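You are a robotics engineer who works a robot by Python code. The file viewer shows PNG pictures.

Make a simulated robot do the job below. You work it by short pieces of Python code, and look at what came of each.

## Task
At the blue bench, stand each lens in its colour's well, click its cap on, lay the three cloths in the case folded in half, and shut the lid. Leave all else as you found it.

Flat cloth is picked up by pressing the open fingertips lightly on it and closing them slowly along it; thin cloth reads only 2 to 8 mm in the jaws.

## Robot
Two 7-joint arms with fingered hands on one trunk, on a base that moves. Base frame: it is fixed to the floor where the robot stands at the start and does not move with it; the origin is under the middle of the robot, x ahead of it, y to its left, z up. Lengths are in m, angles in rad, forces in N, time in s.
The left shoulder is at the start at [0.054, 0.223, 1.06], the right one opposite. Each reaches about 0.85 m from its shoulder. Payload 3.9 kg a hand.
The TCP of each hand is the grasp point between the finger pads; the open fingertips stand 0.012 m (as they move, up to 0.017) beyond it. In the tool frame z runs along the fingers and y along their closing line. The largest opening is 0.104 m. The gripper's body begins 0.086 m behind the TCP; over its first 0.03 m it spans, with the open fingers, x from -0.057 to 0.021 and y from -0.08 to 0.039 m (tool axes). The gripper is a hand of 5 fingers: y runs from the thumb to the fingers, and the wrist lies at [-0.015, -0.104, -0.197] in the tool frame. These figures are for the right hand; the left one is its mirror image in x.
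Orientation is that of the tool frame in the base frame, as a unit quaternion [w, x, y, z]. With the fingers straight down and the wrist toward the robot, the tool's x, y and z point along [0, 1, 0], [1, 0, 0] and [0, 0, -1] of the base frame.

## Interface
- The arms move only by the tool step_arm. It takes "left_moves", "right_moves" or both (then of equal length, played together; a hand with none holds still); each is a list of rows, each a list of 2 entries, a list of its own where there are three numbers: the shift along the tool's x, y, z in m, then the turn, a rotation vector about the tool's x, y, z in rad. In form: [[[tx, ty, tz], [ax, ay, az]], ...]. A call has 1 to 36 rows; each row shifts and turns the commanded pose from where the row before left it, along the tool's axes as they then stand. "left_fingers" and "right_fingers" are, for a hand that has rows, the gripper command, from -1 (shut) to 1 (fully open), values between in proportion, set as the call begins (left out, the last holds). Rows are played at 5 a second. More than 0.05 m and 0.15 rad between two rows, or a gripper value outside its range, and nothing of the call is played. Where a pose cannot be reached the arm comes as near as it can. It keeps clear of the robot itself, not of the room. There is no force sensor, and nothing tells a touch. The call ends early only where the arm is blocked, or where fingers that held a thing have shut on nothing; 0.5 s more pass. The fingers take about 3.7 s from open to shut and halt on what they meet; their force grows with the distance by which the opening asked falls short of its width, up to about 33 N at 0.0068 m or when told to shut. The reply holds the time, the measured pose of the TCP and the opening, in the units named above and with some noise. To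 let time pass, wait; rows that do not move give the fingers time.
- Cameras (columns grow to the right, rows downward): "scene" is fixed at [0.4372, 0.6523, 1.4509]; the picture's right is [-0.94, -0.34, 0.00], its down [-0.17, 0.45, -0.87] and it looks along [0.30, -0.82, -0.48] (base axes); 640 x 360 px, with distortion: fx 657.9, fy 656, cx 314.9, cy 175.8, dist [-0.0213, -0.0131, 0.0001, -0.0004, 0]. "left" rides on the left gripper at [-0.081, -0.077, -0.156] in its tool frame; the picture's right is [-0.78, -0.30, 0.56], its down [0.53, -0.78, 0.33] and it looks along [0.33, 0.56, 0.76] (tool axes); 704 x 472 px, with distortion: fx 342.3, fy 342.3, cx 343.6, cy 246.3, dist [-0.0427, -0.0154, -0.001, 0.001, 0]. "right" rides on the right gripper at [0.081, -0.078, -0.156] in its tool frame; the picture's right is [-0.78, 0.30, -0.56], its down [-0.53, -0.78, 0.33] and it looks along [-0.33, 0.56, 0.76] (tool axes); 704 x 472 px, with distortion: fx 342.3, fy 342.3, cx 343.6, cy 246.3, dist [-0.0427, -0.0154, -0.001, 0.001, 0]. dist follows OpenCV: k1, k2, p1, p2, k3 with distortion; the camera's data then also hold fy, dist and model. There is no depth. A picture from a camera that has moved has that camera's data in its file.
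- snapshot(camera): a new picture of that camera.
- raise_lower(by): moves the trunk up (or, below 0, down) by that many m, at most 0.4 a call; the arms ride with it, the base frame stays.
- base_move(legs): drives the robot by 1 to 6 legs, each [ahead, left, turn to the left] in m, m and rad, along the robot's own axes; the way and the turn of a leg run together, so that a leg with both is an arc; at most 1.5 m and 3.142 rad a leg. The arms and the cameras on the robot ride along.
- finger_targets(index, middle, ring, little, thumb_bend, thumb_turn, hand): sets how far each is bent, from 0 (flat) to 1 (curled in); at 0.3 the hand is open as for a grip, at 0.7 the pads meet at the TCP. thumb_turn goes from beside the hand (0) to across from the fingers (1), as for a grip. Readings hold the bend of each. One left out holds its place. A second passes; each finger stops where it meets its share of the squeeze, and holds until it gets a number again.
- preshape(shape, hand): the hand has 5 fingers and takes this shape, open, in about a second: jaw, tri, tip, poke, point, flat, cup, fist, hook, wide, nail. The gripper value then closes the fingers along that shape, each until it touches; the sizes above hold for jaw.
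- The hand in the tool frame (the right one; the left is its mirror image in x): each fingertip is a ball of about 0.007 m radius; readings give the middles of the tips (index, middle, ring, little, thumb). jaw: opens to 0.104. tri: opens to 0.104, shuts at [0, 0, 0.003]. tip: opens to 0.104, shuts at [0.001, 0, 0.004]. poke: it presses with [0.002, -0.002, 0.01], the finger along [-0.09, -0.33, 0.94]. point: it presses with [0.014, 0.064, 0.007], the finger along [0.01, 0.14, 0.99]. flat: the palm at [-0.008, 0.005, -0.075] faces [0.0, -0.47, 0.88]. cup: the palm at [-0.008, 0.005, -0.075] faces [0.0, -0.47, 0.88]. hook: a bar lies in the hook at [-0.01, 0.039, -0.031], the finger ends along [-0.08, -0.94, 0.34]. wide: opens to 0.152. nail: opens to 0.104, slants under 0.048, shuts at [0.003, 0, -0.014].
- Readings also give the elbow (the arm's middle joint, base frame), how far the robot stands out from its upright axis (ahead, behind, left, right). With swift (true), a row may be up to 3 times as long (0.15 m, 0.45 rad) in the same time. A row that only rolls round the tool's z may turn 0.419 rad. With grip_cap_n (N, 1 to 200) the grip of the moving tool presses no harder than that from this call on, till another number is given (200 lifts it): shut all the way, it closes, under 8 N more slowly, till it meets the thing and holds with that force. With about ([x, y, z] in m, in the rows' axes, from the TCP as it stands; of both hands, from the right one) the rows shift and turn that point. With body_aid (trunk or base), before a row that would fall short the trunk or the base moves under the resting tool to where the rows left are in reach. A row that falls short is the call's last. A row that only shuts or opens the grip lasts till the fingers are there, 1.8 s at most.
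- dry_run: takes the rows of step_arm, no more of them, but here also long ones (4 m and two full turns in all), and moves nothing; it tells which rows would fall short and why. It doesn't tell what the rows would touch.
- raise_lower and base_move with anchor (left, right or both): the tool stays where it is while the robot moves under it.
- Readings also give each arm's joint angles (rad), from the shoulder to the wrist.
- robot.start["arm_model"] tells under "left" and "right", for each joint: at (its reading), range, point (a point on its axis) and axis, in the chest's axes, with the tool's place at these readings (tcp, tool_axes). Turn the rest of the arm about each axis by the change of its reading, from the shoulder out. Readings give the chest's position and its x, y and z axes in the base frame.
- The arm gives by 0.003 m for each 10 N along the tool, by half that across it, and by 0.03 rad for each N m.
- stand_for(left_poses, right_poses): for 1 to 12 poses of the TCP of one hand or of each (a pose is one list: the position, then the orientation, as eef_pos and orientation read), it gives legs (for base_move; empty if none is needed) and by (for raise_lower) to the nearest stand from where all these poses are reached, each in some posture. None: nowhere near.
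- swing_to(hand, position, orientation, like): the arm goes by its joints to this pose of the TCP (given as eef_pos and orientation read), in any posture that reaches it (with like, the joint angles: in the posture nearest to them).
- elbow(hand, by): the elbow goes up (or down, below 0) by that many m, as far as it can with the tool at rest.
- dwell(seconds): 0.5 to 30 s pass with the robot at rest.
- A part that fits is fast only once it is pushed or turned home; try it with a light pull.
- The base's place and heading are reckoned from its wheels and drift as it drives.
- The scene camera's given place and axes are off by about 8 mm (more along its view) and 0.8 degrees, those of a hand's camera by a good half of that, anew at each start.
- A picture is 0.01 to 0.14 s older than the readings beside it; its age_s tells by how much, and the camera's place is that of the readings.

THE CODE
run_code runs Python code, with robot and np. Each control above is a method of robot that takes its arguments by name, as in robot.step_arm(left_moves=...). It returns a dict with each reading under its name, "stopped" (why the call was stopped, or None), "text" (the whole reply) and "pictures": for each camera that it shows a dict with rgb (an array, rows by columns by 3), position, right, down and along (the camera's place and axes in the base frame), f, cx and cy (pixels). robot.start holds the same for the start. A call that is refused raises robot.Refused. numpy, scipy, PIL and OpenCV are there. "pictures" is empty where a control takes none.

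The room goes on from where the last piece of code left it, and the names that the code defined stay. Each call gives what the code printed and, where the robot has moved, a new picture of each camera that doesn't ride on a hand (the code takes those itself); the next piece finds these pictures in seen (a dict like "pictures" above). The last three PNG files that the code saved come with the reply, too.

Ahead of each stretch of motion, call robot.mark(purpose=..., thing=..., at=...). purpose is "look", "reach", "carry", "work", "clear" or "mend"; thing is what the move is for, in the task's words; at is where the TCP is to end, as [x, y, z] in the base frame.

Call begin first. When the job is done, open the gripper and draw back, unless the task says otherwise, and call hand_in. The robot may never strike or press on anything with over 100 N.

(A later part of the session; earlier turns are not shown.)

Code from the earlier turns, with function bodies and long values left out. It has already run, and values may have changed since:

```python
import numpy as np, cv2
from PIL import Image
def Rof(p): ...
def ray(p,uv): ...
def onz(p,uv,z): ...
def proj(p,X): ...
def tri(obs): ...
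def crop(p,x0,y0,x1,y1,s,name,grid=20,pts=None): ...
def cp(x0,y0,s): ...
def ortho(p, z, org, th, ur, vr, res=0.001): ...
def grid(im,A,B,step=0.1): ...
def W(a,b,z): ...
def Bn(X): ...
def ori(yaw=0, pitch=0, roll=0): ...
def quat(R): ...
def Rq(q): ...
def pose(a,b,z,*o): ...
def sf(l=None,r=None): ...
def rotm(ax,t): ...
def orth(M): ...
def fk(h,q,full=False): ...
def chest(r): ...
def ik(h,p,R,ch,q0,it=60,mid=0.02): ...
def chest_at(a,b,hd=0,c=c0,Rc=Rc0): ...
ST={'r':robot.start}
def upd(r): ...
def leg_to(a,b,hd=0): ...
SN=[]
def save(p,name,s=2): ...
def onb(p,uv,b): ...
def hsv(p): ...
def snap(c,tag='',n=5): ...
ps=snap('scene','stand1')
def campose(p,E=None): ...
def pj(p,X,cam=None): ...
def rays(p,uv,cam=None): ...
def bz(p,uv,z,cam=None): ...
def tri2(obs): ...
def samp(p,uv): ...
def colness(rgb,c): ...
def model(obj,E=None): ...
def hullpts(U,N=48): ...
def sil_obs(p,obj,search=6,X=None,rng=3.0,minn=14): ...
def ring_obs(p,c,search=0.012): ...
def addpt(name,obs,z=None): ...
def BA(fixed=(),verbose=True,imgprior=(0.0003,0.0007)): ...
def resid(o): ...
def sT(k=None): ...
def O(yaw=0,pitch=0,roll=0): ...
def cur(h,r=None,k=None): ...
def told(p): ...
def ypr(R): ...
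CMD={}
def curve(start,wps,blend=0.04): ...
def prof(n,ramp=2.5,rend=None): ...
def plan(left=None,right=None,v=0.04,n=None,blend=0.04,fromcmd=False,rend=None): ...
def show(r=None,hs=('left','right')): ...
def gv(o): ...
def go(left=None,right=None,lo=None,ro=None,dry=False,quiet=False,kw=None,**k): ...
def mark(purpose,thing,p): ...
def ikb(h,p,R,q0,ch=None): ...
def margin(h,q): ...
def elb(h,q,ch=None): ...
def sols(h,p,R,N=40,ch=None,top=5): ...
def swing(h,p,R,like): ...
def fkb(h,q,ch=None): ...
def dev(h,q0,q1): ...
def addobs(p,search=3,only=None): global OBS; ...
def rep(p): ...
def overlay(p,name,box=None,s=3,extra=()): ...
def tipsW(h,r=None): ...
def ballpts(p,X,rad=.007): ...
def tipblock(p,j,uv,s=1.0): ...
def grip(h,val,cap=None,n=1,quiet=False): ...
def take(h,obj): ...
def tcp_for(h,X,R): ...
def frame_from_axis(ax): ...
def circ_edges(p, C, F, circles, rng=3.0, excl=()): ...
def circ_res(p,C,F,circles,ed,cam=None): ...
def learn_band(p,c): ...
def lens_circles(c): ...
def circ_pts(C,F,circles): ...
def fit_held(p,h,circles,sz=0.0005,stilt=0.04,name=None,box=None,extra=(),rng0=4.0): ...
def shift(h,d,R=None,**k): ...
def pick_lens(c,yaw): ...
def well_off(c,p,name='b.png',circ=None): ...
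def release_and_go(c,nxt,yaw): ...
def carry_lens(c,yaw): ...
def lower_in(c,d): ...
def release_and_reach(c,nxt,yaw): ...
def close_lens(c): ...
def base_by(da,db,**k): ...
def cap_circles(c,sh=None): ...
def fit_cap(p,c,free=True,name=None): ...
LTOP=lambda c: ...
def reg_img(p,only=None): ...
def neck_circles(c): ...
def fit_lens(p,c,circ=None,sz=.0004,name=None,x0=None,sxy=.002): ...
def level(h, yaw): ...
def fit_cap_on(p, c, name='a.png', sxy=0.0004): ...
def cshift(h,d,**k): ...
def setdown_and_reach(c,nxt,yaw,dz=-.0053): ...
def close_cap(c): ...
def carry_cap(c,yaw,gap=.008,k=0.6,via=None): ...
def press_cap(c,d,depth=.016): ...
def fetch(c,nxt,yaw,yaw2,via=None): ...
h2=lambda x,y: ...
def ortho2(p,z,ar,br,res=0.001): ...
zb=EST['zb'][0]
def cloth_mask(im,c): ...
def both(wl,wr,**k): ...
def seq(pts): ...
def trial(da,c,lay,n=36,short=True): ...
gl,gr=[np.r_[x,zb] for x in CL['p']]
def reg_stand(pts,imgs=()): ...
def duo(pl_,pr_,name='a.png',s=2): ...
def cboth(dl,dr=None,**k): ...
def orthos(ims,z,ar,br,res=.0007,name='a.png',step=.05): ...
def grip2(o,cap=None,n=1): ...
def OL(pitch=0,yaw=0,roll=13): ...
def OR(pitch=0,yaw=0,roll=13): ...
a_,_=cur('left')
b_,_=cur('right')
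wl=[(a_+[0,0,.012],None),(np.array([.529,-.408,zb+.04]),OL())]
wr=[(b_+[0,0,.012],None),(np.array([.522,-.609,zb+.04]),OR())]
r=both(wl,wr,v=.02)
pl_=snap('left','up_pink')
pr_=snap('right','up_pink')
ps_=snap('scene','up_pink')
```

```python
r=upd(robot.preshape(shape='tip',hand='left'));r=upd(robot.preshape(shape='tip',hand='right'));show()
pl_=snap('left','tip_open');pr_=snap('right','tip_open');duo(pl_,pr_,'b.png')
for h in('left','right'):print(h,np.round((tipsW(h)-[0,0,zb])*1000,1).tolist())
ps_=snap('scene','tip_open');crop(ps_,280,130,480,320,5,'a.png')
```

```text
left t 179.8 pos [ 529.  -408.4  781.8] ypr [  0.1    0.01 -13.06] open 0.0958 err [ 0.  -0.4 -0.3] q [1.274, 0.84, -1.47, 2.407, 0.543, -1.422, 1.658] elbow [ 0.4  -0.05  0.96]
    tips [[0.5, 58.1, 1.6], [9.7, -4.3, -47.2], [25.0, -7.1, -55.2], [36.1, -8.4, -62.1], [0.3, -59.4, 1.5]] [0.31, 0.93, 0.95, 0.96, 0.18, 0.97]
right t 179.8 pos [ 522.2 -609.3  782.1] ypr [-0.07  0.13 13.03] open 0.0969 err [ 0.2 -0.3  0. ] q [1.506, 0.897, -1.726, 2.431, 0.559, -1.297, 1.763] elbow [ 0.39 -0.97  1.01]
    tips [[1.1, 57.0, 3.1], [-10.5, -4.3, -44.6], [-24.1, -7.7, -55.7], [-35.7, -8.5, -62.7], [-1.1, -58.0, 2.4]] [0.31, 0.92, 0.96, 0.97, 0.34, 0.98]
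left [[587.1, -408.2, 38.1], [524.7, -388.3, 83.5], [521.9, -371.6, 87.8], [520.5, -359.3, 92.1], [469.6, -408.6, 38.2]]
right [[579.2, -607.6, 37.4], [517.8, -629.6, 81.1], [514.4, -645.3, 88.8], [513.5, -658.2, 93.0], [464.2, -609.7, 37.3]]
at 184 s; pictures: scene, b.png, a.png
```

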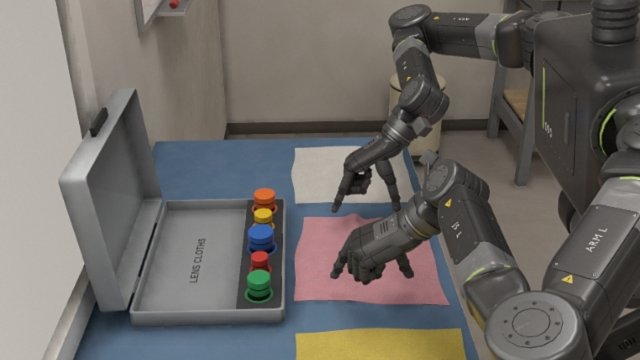

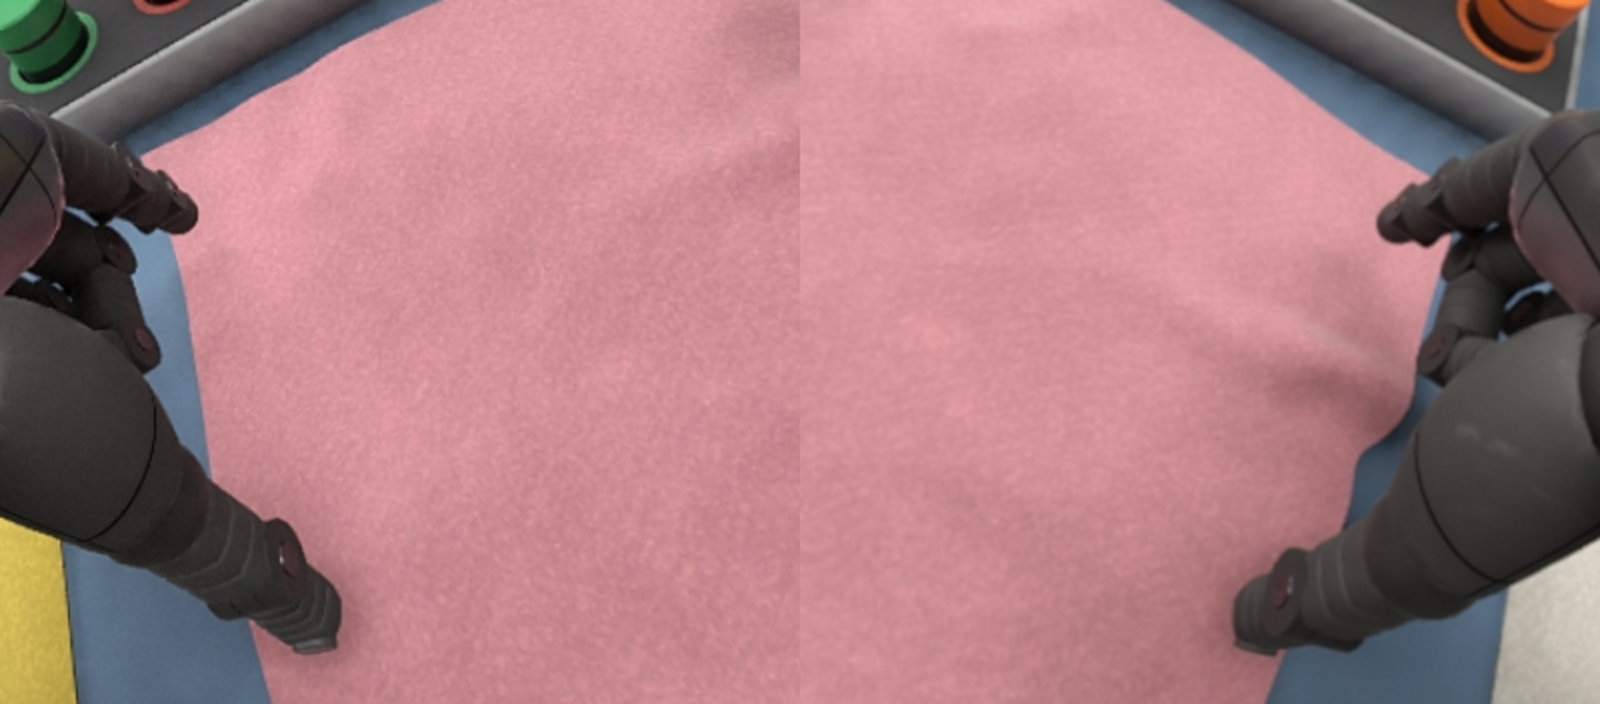

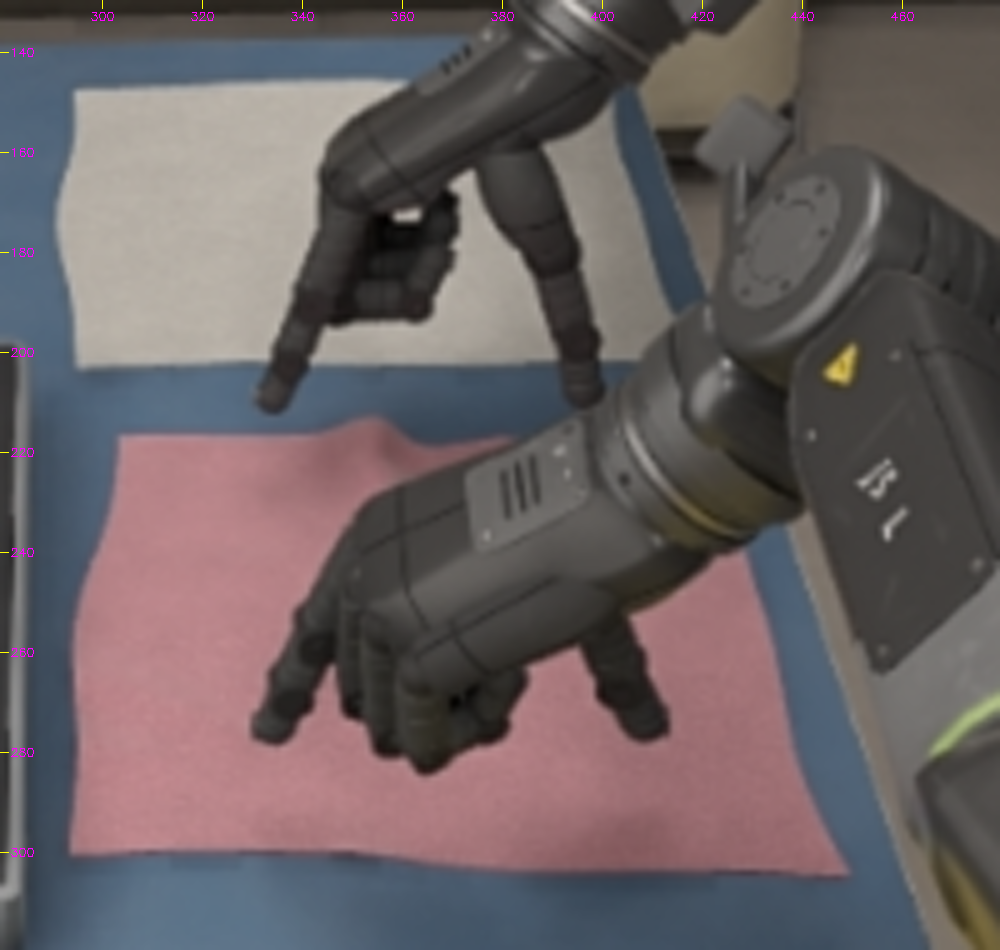

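```python
gl=np.array([.529,-.410,zb]);gr=np.array([.518,-.612,zb])
mark('reach','pink cloth',gl+[0,0,.010])
r=both([(gl+[0,0,.0099],OL(-.3))],[(gr+[0,0,.0099],OR(-.3))],v=.012,rend=4)
for h in('left','right'):print(h,np.round((tipsW(h)[[0,4]]-[0,0,zb])*1000,1).tolist())
pl_=snap('left','on_pink');pr_=snap('right','on_pink');duo(pl_,pr_)
```

```text
left t 185.9 pos [ 529.5 -409.8  752.6] ypr [  0.1    0.01 -13.06] open 0.0958 err [0.5 0.2 0.6] q [1.206, 0.833, -1.508, 2.363, 0.447, -1.375, 1.663] elbow [ 0.39 -0.05  0.94]
    tips [[0.5, 58.1, 1.6], [9.7, -4.3, -47.2], [25.0, -7.1, -55.2], [36.1, -8.4, -62.1], [0.3, -59.4, 1.5]] [0.31, 0.93, 0.95, 0.96, 0.18, 0.97]
right t 185.9 pos [ 518.4 -612.2  751.7] ypr [-0.04 -0.12 12.99] open 0.0954 err [ 0.4 -0.2 -0.3] q [1.442, 0.899, -1.782, 2.402, 0.45, -1.255, 1.785] elbow [ 0.39 -0.97  1.  ]
    tips [[1.1, 57.0, 3.1], [-8.8, -3.6, -47.3], [-24.1, -7.7, -55.7], [-36.2, -8.2, -61.6], [0.4, -59.3, 1.4]] [0.31, 0.93, 0.95, 0.96, 0.35, 0.97]
left [[587.6, -409.6, 8.9], [470.1, -409.9, 9.0]]
right [[575.4, -610.5, 6.7], [459.1, -611.4, 8.5]]
at 188 s; pictures: scene, a.png
```

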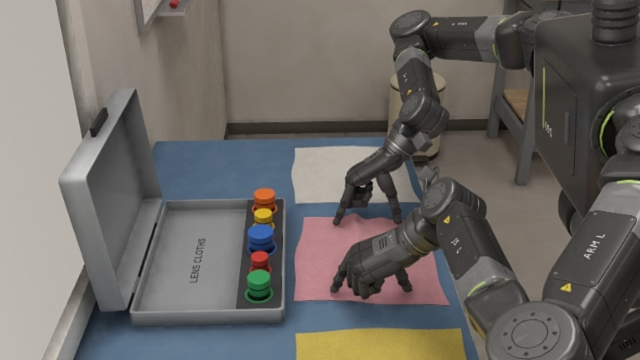

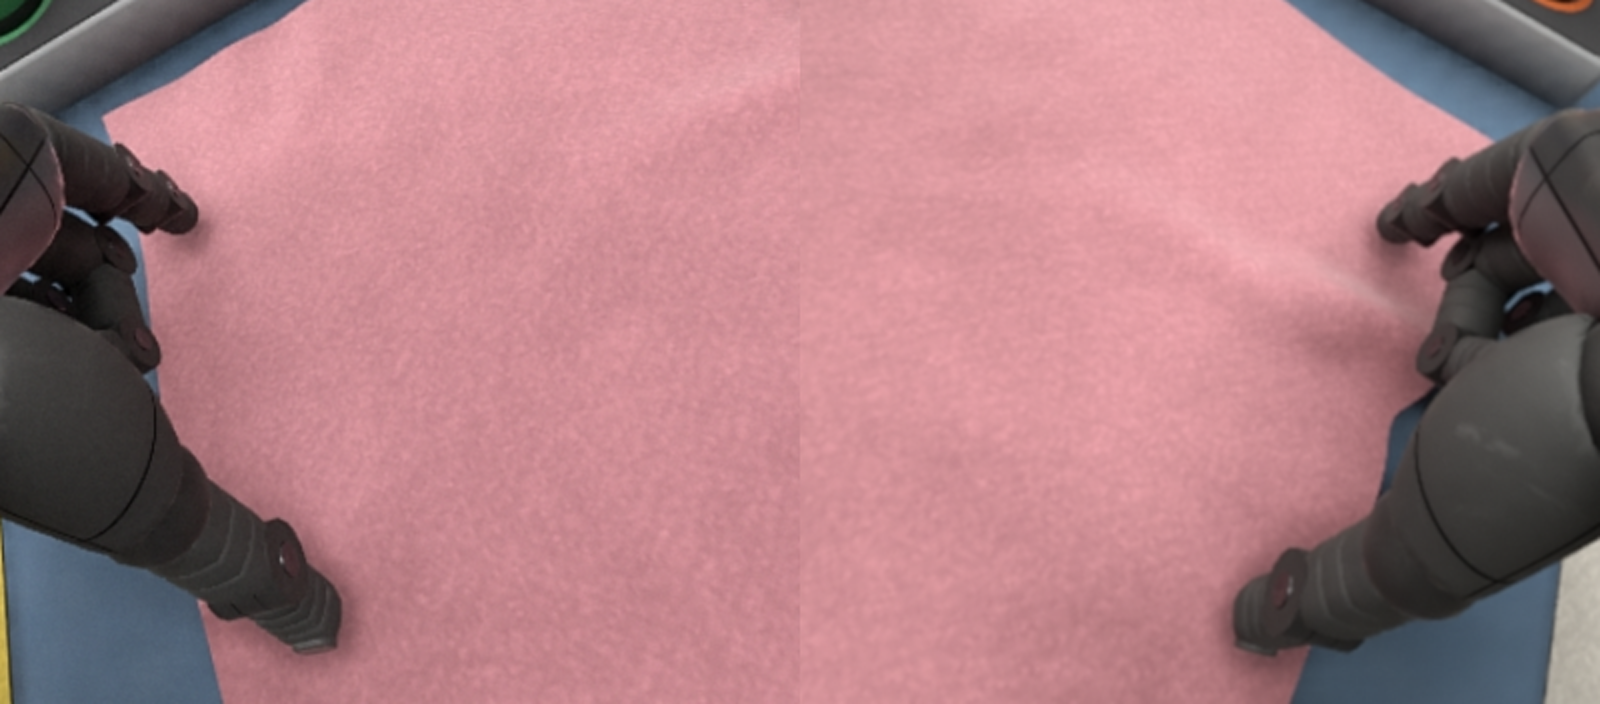

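```python
mark('work','pink cloth',gl+[0,0,.010])
r=cboth([0,0,-.0008],[0,0,-.0008],n=2,quiet=True)
r=grip2(.066,cap=12)
for h in('left','right'):print(h,np.round((tipsW(h)[[0,4]]-[0,0,zb])*1000,1).tolist())
pl_=snap('left','c1');pr_=snap('right','c1');ps_=snap('scene','c1');duo(pl_,pr_,'b.png')
orthos([pl_,pr_,ps_],zb+.001,(.38,.68),(-.66,-.36),.0006)
```

```text
left t 191.1 pos [ 528.  -410.1  752. ] ypr [ -0.01  -0.42 -13.23] open 0.0372 err [-1.  -0.1  0.8] q [1.206, 0.833, -1.506, 2.361, 0.456, -1.374, 1.66] elbow [ 0.39 -0.05  0.94]
    tips [[-1.1, 18.7, 3.7], [9.3, -4.3, -52.6], [24.9, -6.6, -60.3], [35.9, -7.6, -66.8], [-1.2, -27.4, 2.3]] [0.62, 0.97, 0.99, 1.0, 0.54, 1.0]
right t 191.1 pos [ 517.3 -612.2  751.8] ypr [ 0.11 -0.11 12.99] open 0.035 err [-0.7 -0.2  0.6] q [1.442, 0.899, -1.782, 2.402, 0.45, -1.255, 1.785] elbow [ 0.39 -0.97  1.  ]
    tips [[0.4, 22.9, 3.5], [-8.9, -2.5, -54.6], [-25.6, -6.9, -61.9], [-36.4, -8.4, -67.7], [1.0, -20.6, 2.3]] [0.58, 0.98, 1.0, 1.0, 0.58, 1.0]
left [[546.7, -412.0, 6.4], [500.6, -411.7, 8.2]]
right [[540.2, -611.0, 6.4], [496.7, -610.7, 7.7]]
at 191 s; pictures: scene, b.png, a.png
```

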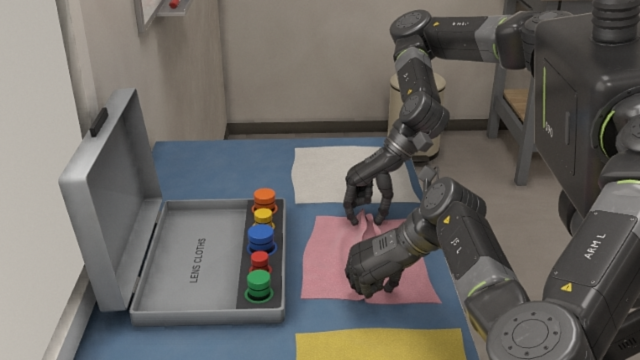

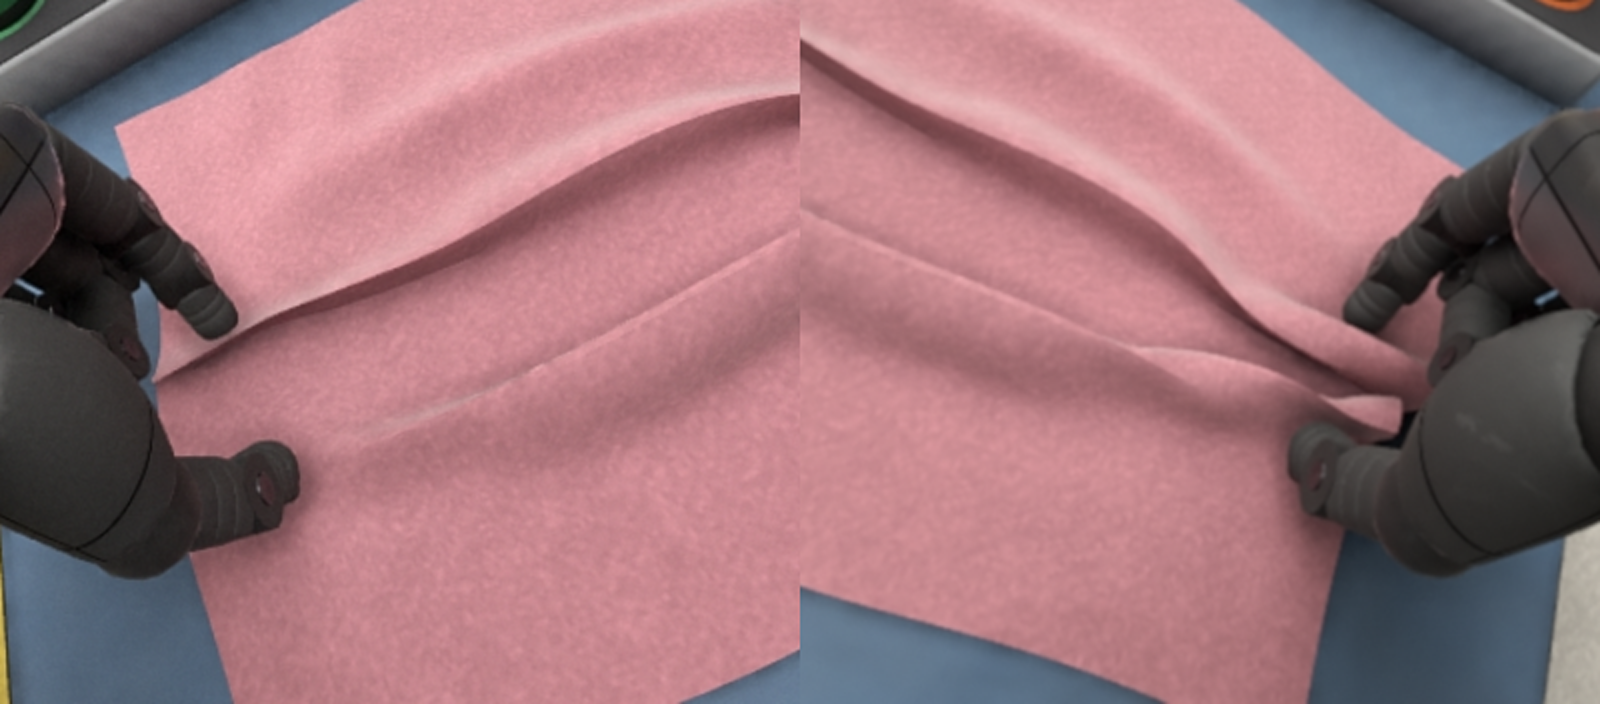

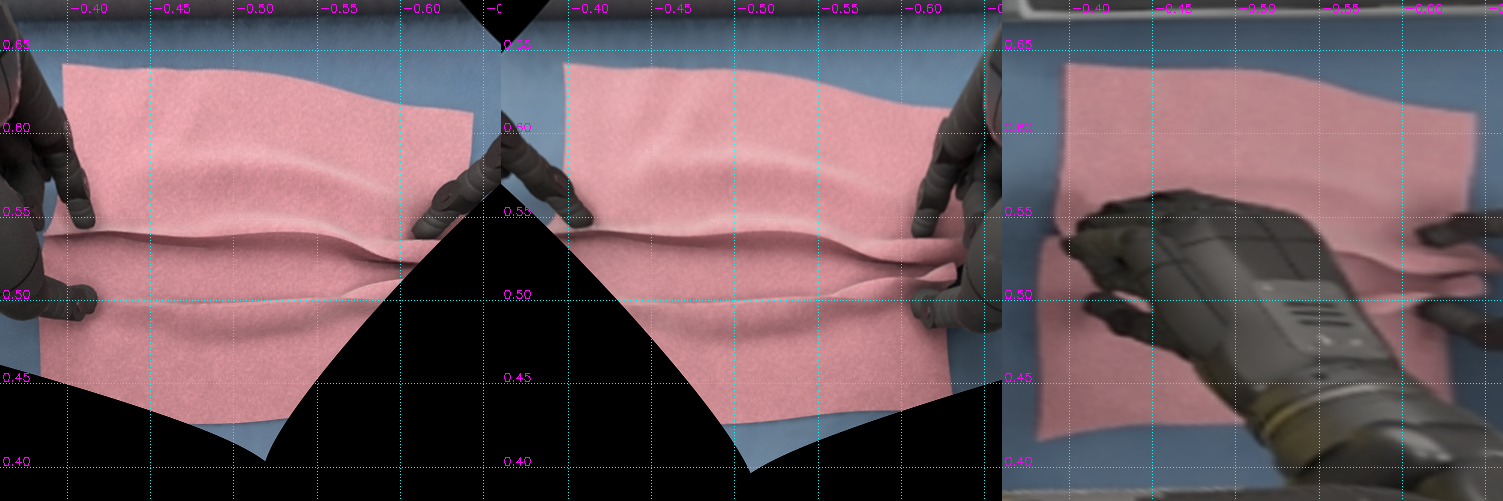

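```python
mark('mend','pink cloth',gl+[0,0,.010])
r=grip2(.104,n=1)
for h in('left','right'):print(h,np.round((tipsW(h)[[0,4]]-[0,0,zb])*1000,1).tolist())
pl_=snap('left','o1');pr_=snap('right','o1');ps_=snap('scene','o1');duo(pl_,pr_,'b.png')
orthos([pl_,pr_,ps_],zb+.001,(.38,.68),(-.66,-.36),.0006)
```

```text
left t 193.3 pos [ 528.6 -410.2  751.6] ypr [  0.02  -0.17 -13.19] open 0.0965 err [-0.4 -0.2  0.4] q [1.204, 0.833, -1.508, 2.361, 0.45, -1.374, 1.662] elbow [ 0.39 -0.05  0.94]
    tips [[0.4, 58.6, 2.4], [8.0, -3.9, -47.6], [24.9, -8.8, -55.6], [35.5, -7.8, -61.7], [0.3, -59.7, 1.4]] [0.32, 0.93, 0.95, 0.96, 0.29, 0.97]
right t 193.3 pos [ 518.1 -612.2  750.9] ypr [ 0.13 -0.2  12.93] open 0.0965 err [ 0.1 -0.2 -0.3] q [1.44, 0.899, -1.782, 2.4, 0.45, -1.253, 1.784] elbow [ 0.39 -0.97  1.  ]
    tips [[0.6, 58.3, 1.7], [-8.8, -3.0, -47.0], [-25.2, -6.1, -55.4], [-36.0, -9.1, -62.3], [-0.1, -60.0, 1.7]] [0.32, 0.93, 0.95, 0.96, 0.29, 0.97]
left [[587.2, -410.3, 6.9], [468.9, -410.2, 8.3]]
right [[576.4, -611.1, 7.1], [458.1, -612.0, 7.3]]
at 197 s; pictures: scene, b.png, a.png
```

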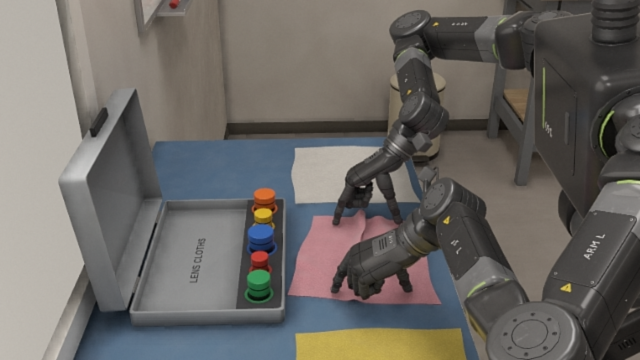

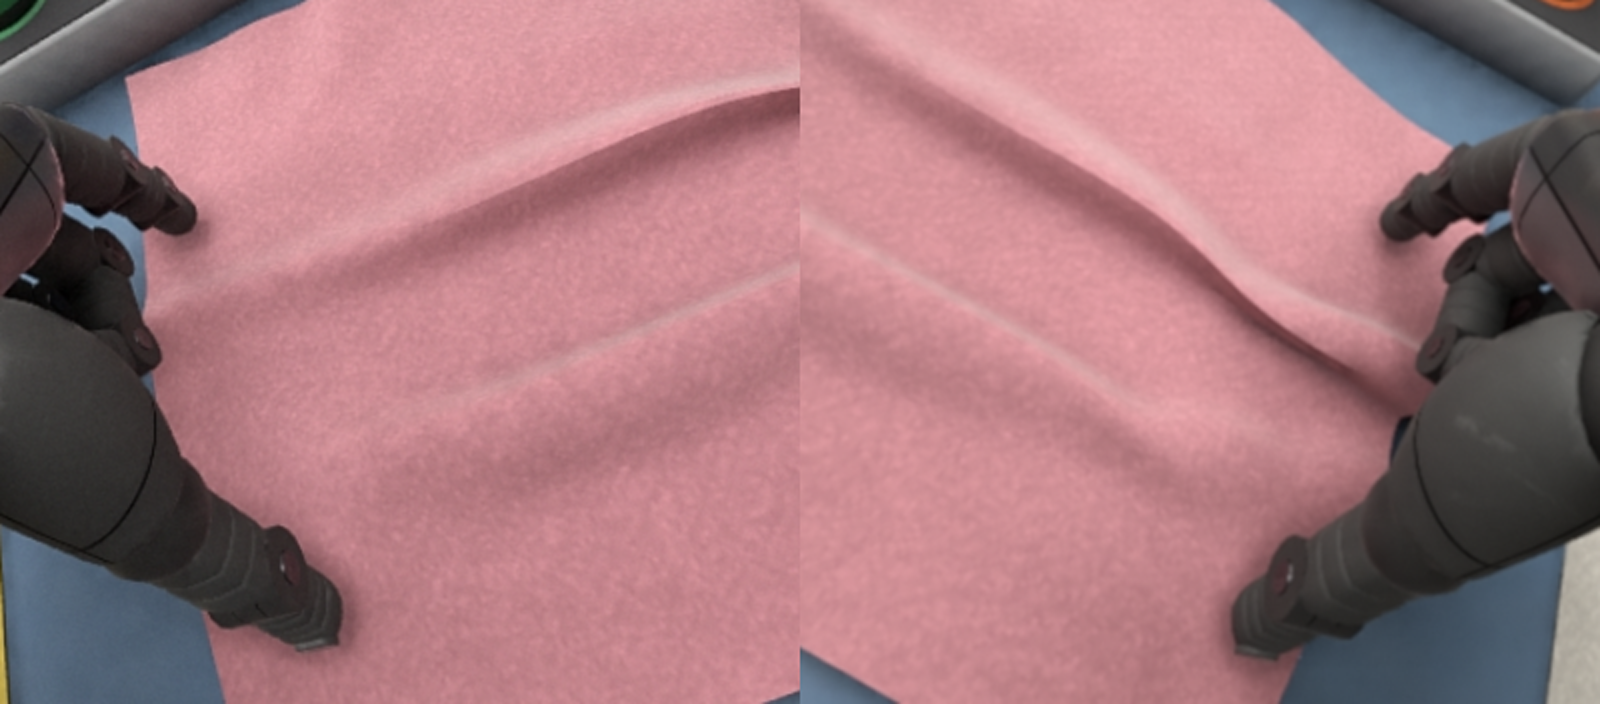

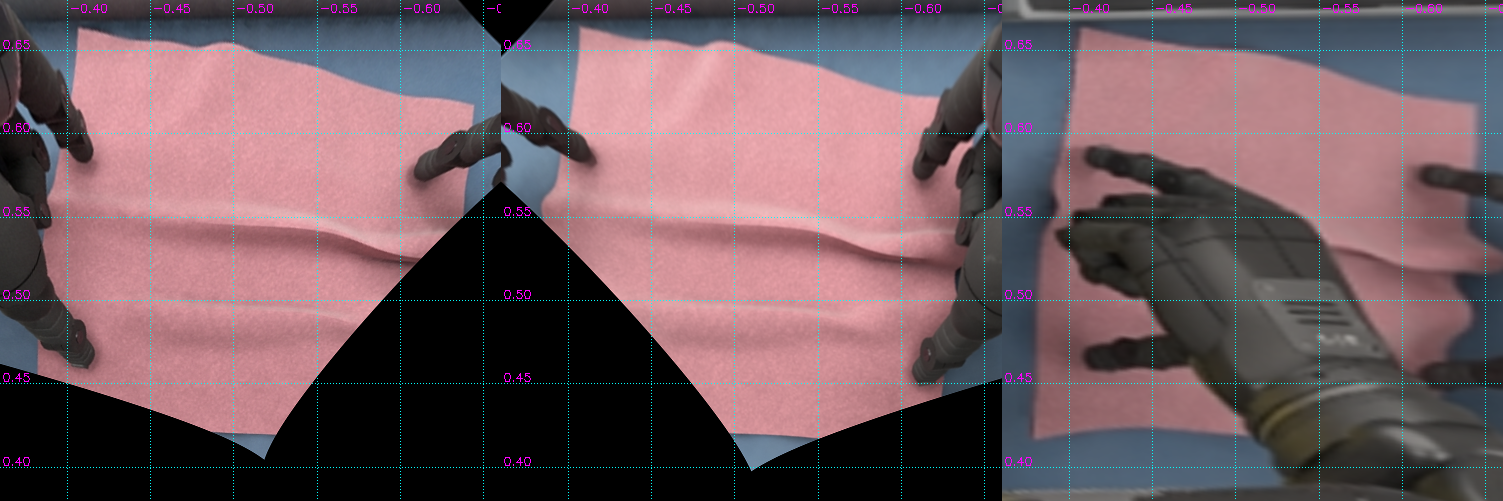

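```python
b_=CMD['right'][0].copy()
r=go(right=[(b_+[0,0,.0019],OR(-3.2)),(b_+[.032,0,.0019],OR(-3.2))],v=.008,blend=.002,fromcmd=True)
print(np.round((tipsW('right')[[0,4]]-[0,0,zb])*1000,1).tolist())
a_,_=cur('left');b_,_=cur('right')
r=both([(a_+[0,0,.016],None),(np.array([.540,-.413,zb+.032]),OL(0))],[(b_+[0,0,.016],None),(np.array([.53,-.612,zb+.032]),OR(0))],v=.012)
r=grip2(.054,cap=4)
for h in('left','right'):print(h,np.round((tipsW(h)[[0,4]]-[0,0,zb])*1000,1).tolist())
pl_=snap('left','o2');pr_=snap('right','o2');ps_=snap('scene','o2');duo(pl_,pr_,'b.png')
orthos([pl_,pr_,ps_],zb+.001,(.38,.68),(-.66,-.36),.0006)
```

```text
right t 201.0 pos [ 549.9 -611.7  753.2] ypr [ 0.13 -3.08 13.06] open 0.0965 err [-0.1  0.3  0.1] q [1.482, 0.876, -1.738, 2.278, 0.609, -1.178, 1.689] elbow [ 0.39 -0.96  1.  ]
    tips [[0.6, 58.3, 1.7], [-8.8, -3.0, -47.0], [-25.2, -6.1, -55.4], [-36.0, -9.1, -62.3], [-0.1, -60.0, 1.7]] [0.32, 0.93, 0.95, 0.96, 0.29, 0.97]
[[608.1, -610.6, 6.5], [489.9, -611.6, 12.7]]
left t 202.5 pos [ 540.5 -412.5  774.1] ypr [ -0.03  -0.33 -12.74] open 0.0965 err [0.5 0.5 0. ] q [1.283, 0.817, -1.484, 2.354, 0.546, -1.4, 1.644] elbow [ 0.41 -0.05  0.96]
    tips [[0.4, 58.6, 2.4], [8.0, -3.9, -47.6], [24.9, -8.8, -55.6], [35.5, -7.8, -61.7], [0.3, -59.7, 1.4]] [0.32, 0.93, 0.95, 0.96, 0.29, 0.97]
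right t 202.5 pos [ 530.6 -612.5  773.6] ypr [-0.11 -0.36 13.11] open 0.0965 err [ 0.6 -0.5 -0.5] q [1.506, 0.902, -1.742, 2.395, 0.557, -1.255, 1.749] elbow [ 0.39 -0.97  1.01]
    tips [[0.6, 58.3, 1.7], [-8.8, -3.0, -47.0], [-25.2, -6.1, -55.4], [-36.0, -9.1, -62.3], [-0.1, -60.0, 1.7]] [0.32, 0.93, 0.95, 0.96, 0.29, 0.97]
left t 204.6 pos [ 540.4 -412.4  774. ] ypr [ -0.03  -0.33 -12.74] open 0.054 err [ 0.4  0.6 -0.1] q [1.283, 0.817, -1.485, 2.354, 0.546, -1.4, 1.644] elbow [ 0.41 -0.05  0.96]
    tips [[0.7, 33.9, 4.9], [7.5, -2.8, -47.1], [24.9, -8.8, -55.6], [35.5, -7.8, -61.7], [-0.4, -35.8, 3.4]] [0.49, 0.93, 0.95, 0.96, 0.49, 1.0]
right t 204.6 pos [ 530.5 -612.4  773.7] ypr [-0.02 -0.35 13.12] open 0.0536 err [ 0.5 -0.4 -0.4] q [1.508, 0.904, -1.742, 2.395, 0.559, -1.253, 1.747] elbow [ 0.39 -0.97  1.01]
    tips [[0.0, 34.3, 4.4], [-8.6, -3.7, -47.0], [-25.2, -6.1, -55.4], [-37.1, -8.5, -61.3], [0.1, -35.0, 2.4]] [0.49, 0.93, 0.95, 0.96, 0.5, 1.0]
left [[574.2, -412.8, 26.8], [504.6, -413.5, 28.9]]
right [[564.8, -611.4, 27.1], [495.5, -611.8, 29.5]]
at 205 s; pictures: scene, b.png, a.png
```

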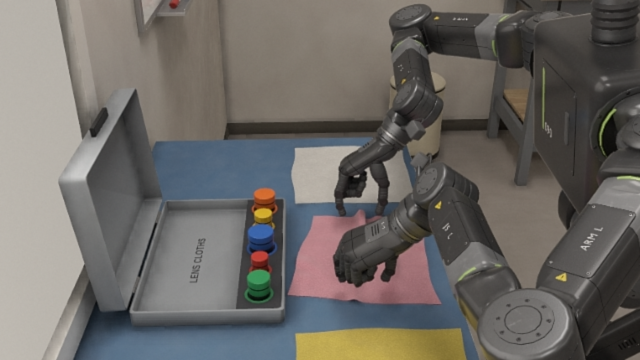

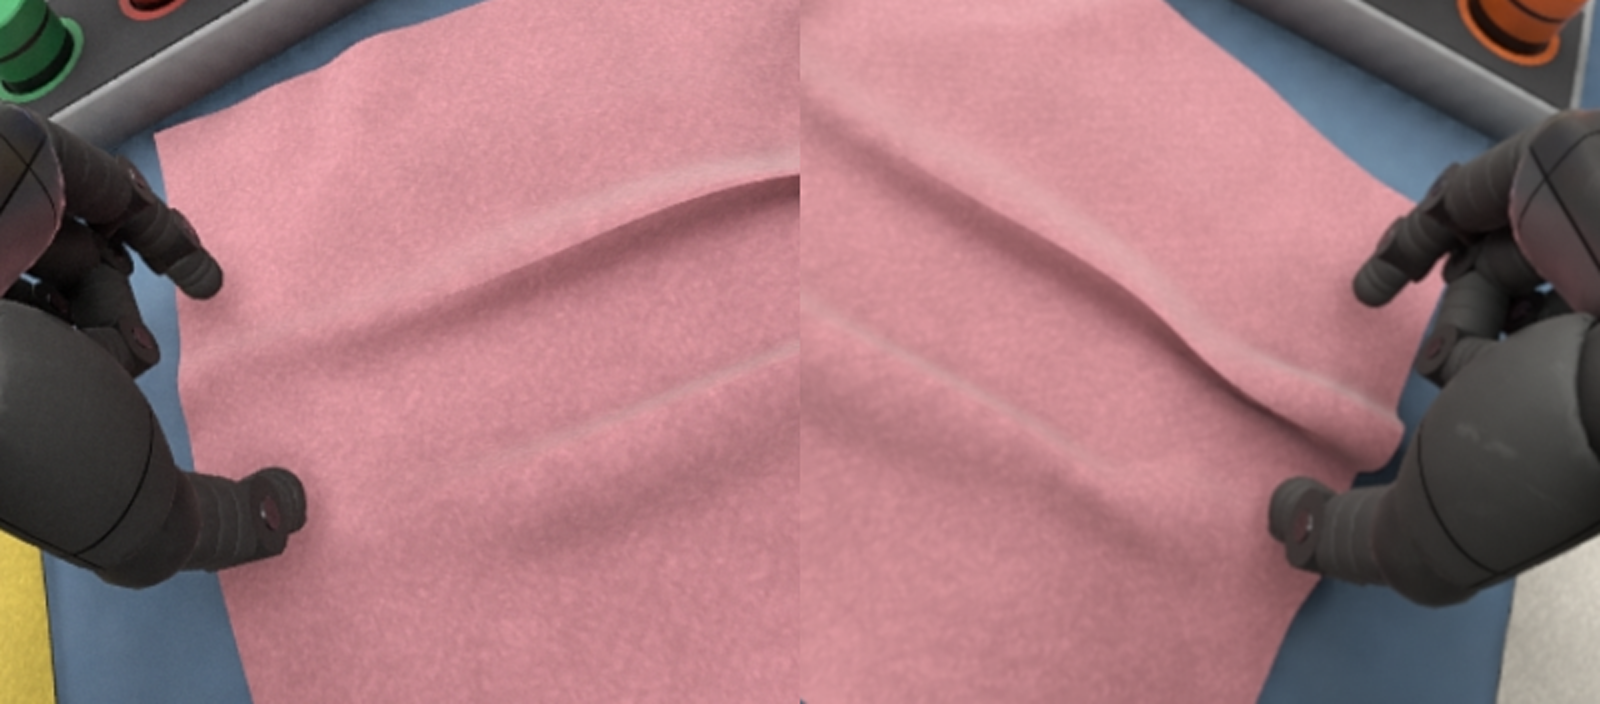

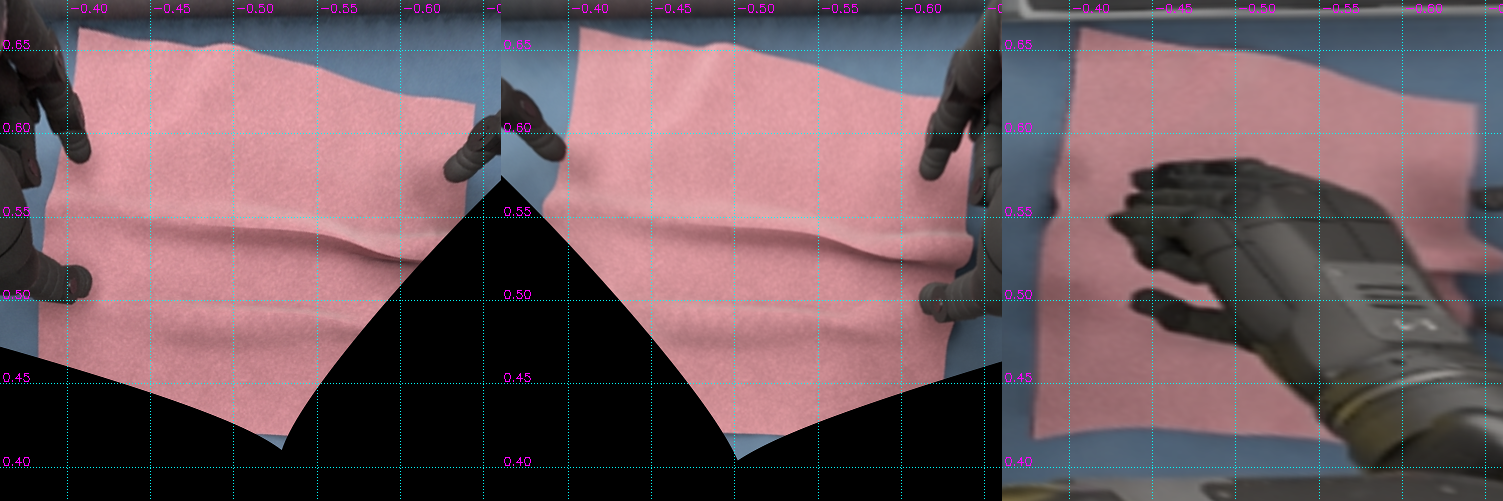

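```python
def tcp_for_tip(h,j,X,R): return np.array(X)-R@np.array(ST['r'][h+'_fingertips'][j])
Rr_=OR(-6);t0_=tcp_for_tip('right',0,[.572,-.612,zb+.0053],Rr_)
r=go(right=[(t0_+[0,0,.008],Rr_),(t0_,Rr_),(t0_+[.032,0,0],Rr_)],v=.007,blend=.002)
print(np.round((tipsW('right')[[0,4]]-[0,0,zb])*1000,1).tolist())
pl_=snap('left','o3');pr_=snap('right','o3');ps_=snap('scene','o3');duo(pl_,pr_,'b.png')
orthos([pl_,pr_,ps_],zb+.001,(.38,.68),(-.66,-.36),.0006)
```

```text
right t 207.5 pos [ 570.6 -613.   755.7] ypr [-0.04 -5.75 13.07] open 0.0543 err [ 0.2 -0.   0.5] q [1.534, 0.855, -1.735, 2.189, 0.737, -1.131, 1.618] elbow [ 0.4  -0.96  1.01]
    tips [[0.0, 34.3, 4.4], [-8.6, -3.7, -47.0], [-25.2, -6.1, -55.4], [-37.1, -8.5, -61.3], [0.1, -35.0, 2.4]] [0.49, 0.93, 0.95, 0.96, 0.49, 1.0]
[[604.3, -612.0, 5.9], [535.5, -612.3, 14.8]]
at 207 s; pictures: scene, b.png, a.png
```

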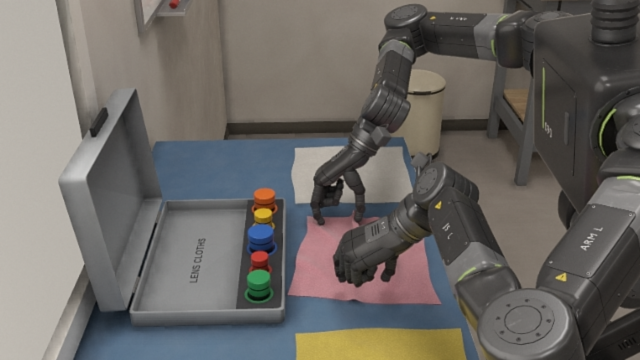

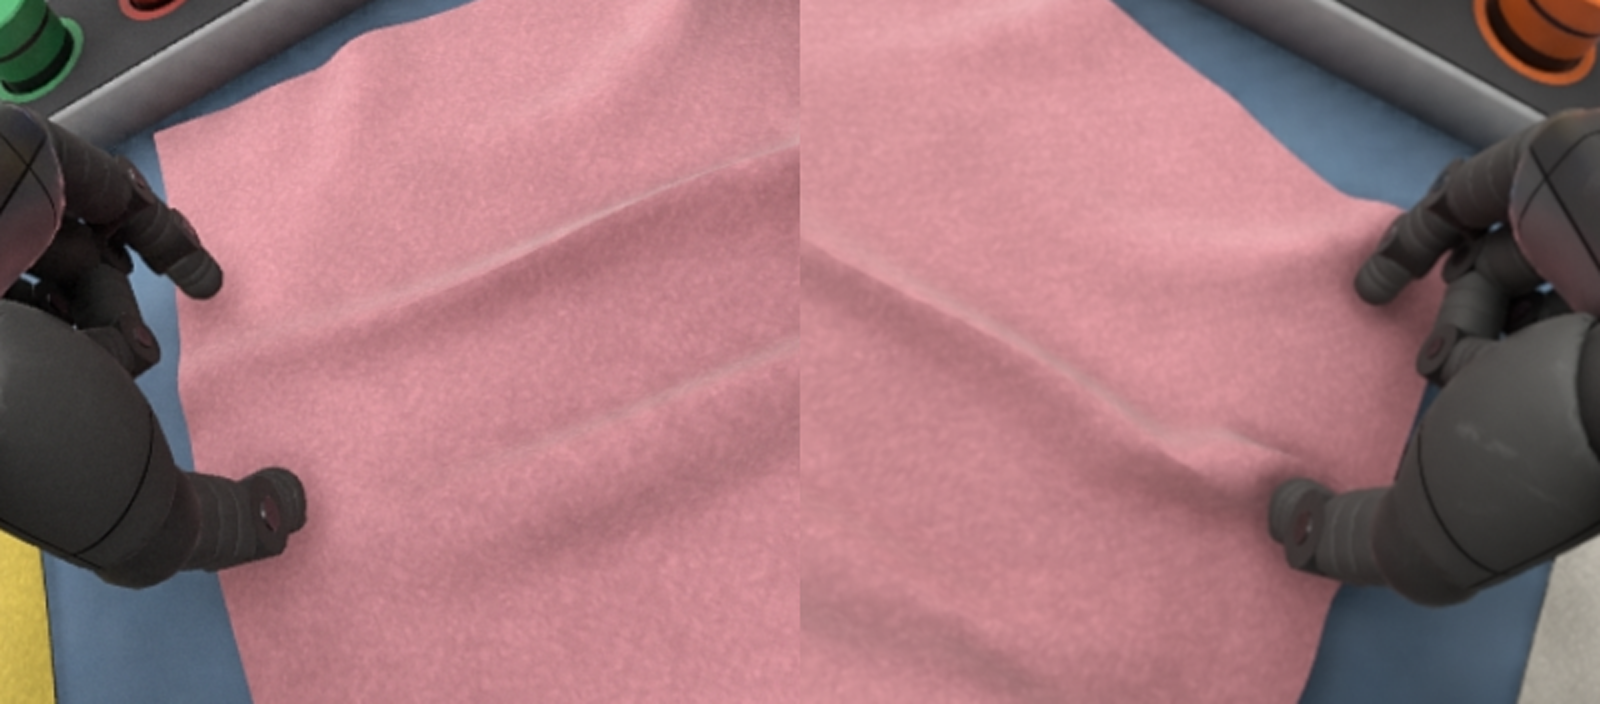

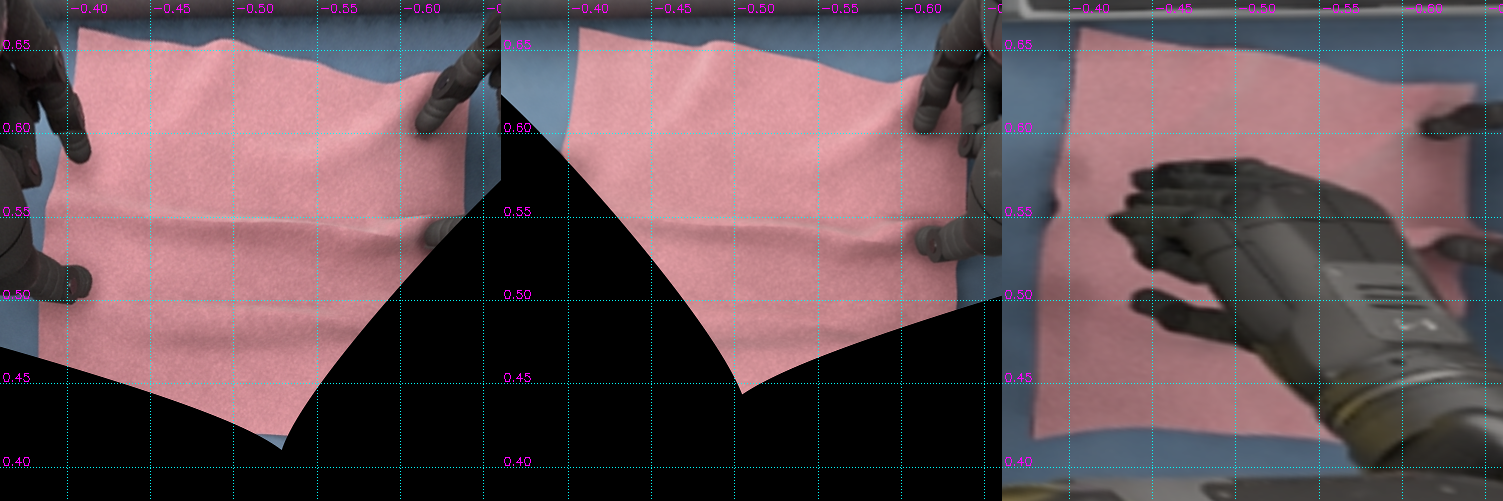

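```python
gl=np.array([.540,-.413,zb]);gr=np.array([.524,-.612,zb])
mark('reach','pink cloth',gl+[0,0,.010])
b_,_=cur('right')
r=both([(gl+[0,0,.0088],OL(-.3))],[(b_+[0,0,.022],None),(gr+[0,0,.035],OR(-.3)),(gr+[0,0,.0088],OR(-.3))],v=.016,rend=4,blend=.012,ro=.046)
for h in('left','right'):print(h,np.round((tipsW(h)[[0,4]]-[0,0,zb])*1000,1).tolist())
pl_=snap('left','on3');pr_=snap('right','on3');duo(pl_,pr_,'c.png')
mark('work','pink cloth',gl+[0,0,.010])
r=grip2(0,cap=3,n=5)
for h in('left','right'):print(h,np.round((tipsW(h)[[0,4]]-[0,0,zb])*1000,1).tolist())
pl_=snap('left','c3');pr_=snap('right','c3');ps_=snap('scene','c3');duo(pl_,pr_,'b.png')
orthos([pl_,pr_,ps_],zb+.001,(.38,.68),(-.66,-.36),.0006)
```

```text
left t 208.7 pos [ 539.8 -412.4  762.5] ypr [ -0.03  -0.33 -12.74] open 0.054 err [-0.2  0.6 11.6] q [1.255, 0.815, -1.497, 2.34, 0.508, -1.382, 1.646] elbow [ 0.4  -0.05  0.95]
    tips [[0.7, 33.9, 4.9], [7.5, -2.8, -47.1], [24.9, -8.8, -55.6], [35.5, -7.8, -61.7], [-0.4, -35.8, 3.4]] [0.49, 0.93, 0.95, 0.96, 0.49, 1.0]
right t 208.7 pos [ 544.7 -612.9  777.5] ypr [-0.08 -2.62 12.97] open 0.0464 err [20.7 -0.9 26.6] q [1.555, 0.892, -1.738, 2.334, 0.663, -1.213, 1.702] elbow [ 0.39 -0.96  1.02]
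    tips [[-0.6, 29.0, 3.8], [-8.6, -3.7, -47.0], [-25.2, -6.1, -55.4], [-36.2, -8.4, -61.9], [0.1, -31.0, 3.1]] [0.52, 0.93, 0.95, 0.96, 0.53, 1.0]
STOPPED stopped in row 5 (right hand): the held thing left the tool; the commanded pose is now the measured one
left [[573.7, -412.8, 15.3], [504.0, -413.5, 17.4]]
right [[573.5, -612.7, 30.3], [513.6, -612.1, 33.8]]
left t 212.1 pos [ 539.9 -412.5  762.7] ypr [ -0.03  -0.33 -12.74] open 0.0 err [-0.1  0.5 11.8] q [1.255, 0.815, -1.497, 2.342, 0.508, -1.382, 1.646] elbow [ 0.4  -0.05  0.95]
    tips [[-1.6, 2.9, 4.1], [8.4, -2.8, -53.1], [26.3, -6.6, -60.5], [35.9, -7.1, -66.7], [0.6, -7.8, 3.2]] [0.7, 0.97, 0.98, 1.0, 0.7, 1.0]
right t 212.1 pos [ 544.7 -612.9  777.3] ypr [-0.01 -2.68 13.06] open 0.0 err [20.7 -0.9 26.4] q [1.557, 0.892, -1.738, 2.332, 0.667, -1.213, 1.7] elbow [ 0.39 -0.96  1.02]
    tips [[1.5, 6.2, 3.4], [-9.1, -3.2, -52.3], [-25.4, -5.7, -59.7], [-37.3, -7.9, -65.9], [-0.2, -5.7, 2.8]] [0.7, 0.97, 0.98, 0.99, 0.7, 1.0]
left [[542.8, -414.9, 17.0], [532.1, -412.6, 17.4]]
right [[550.8, -610.7, 32.0], [538.9, -612.5, 32.7]]
at 212 s; pictures: scene, c.png, b.png, a.png
```

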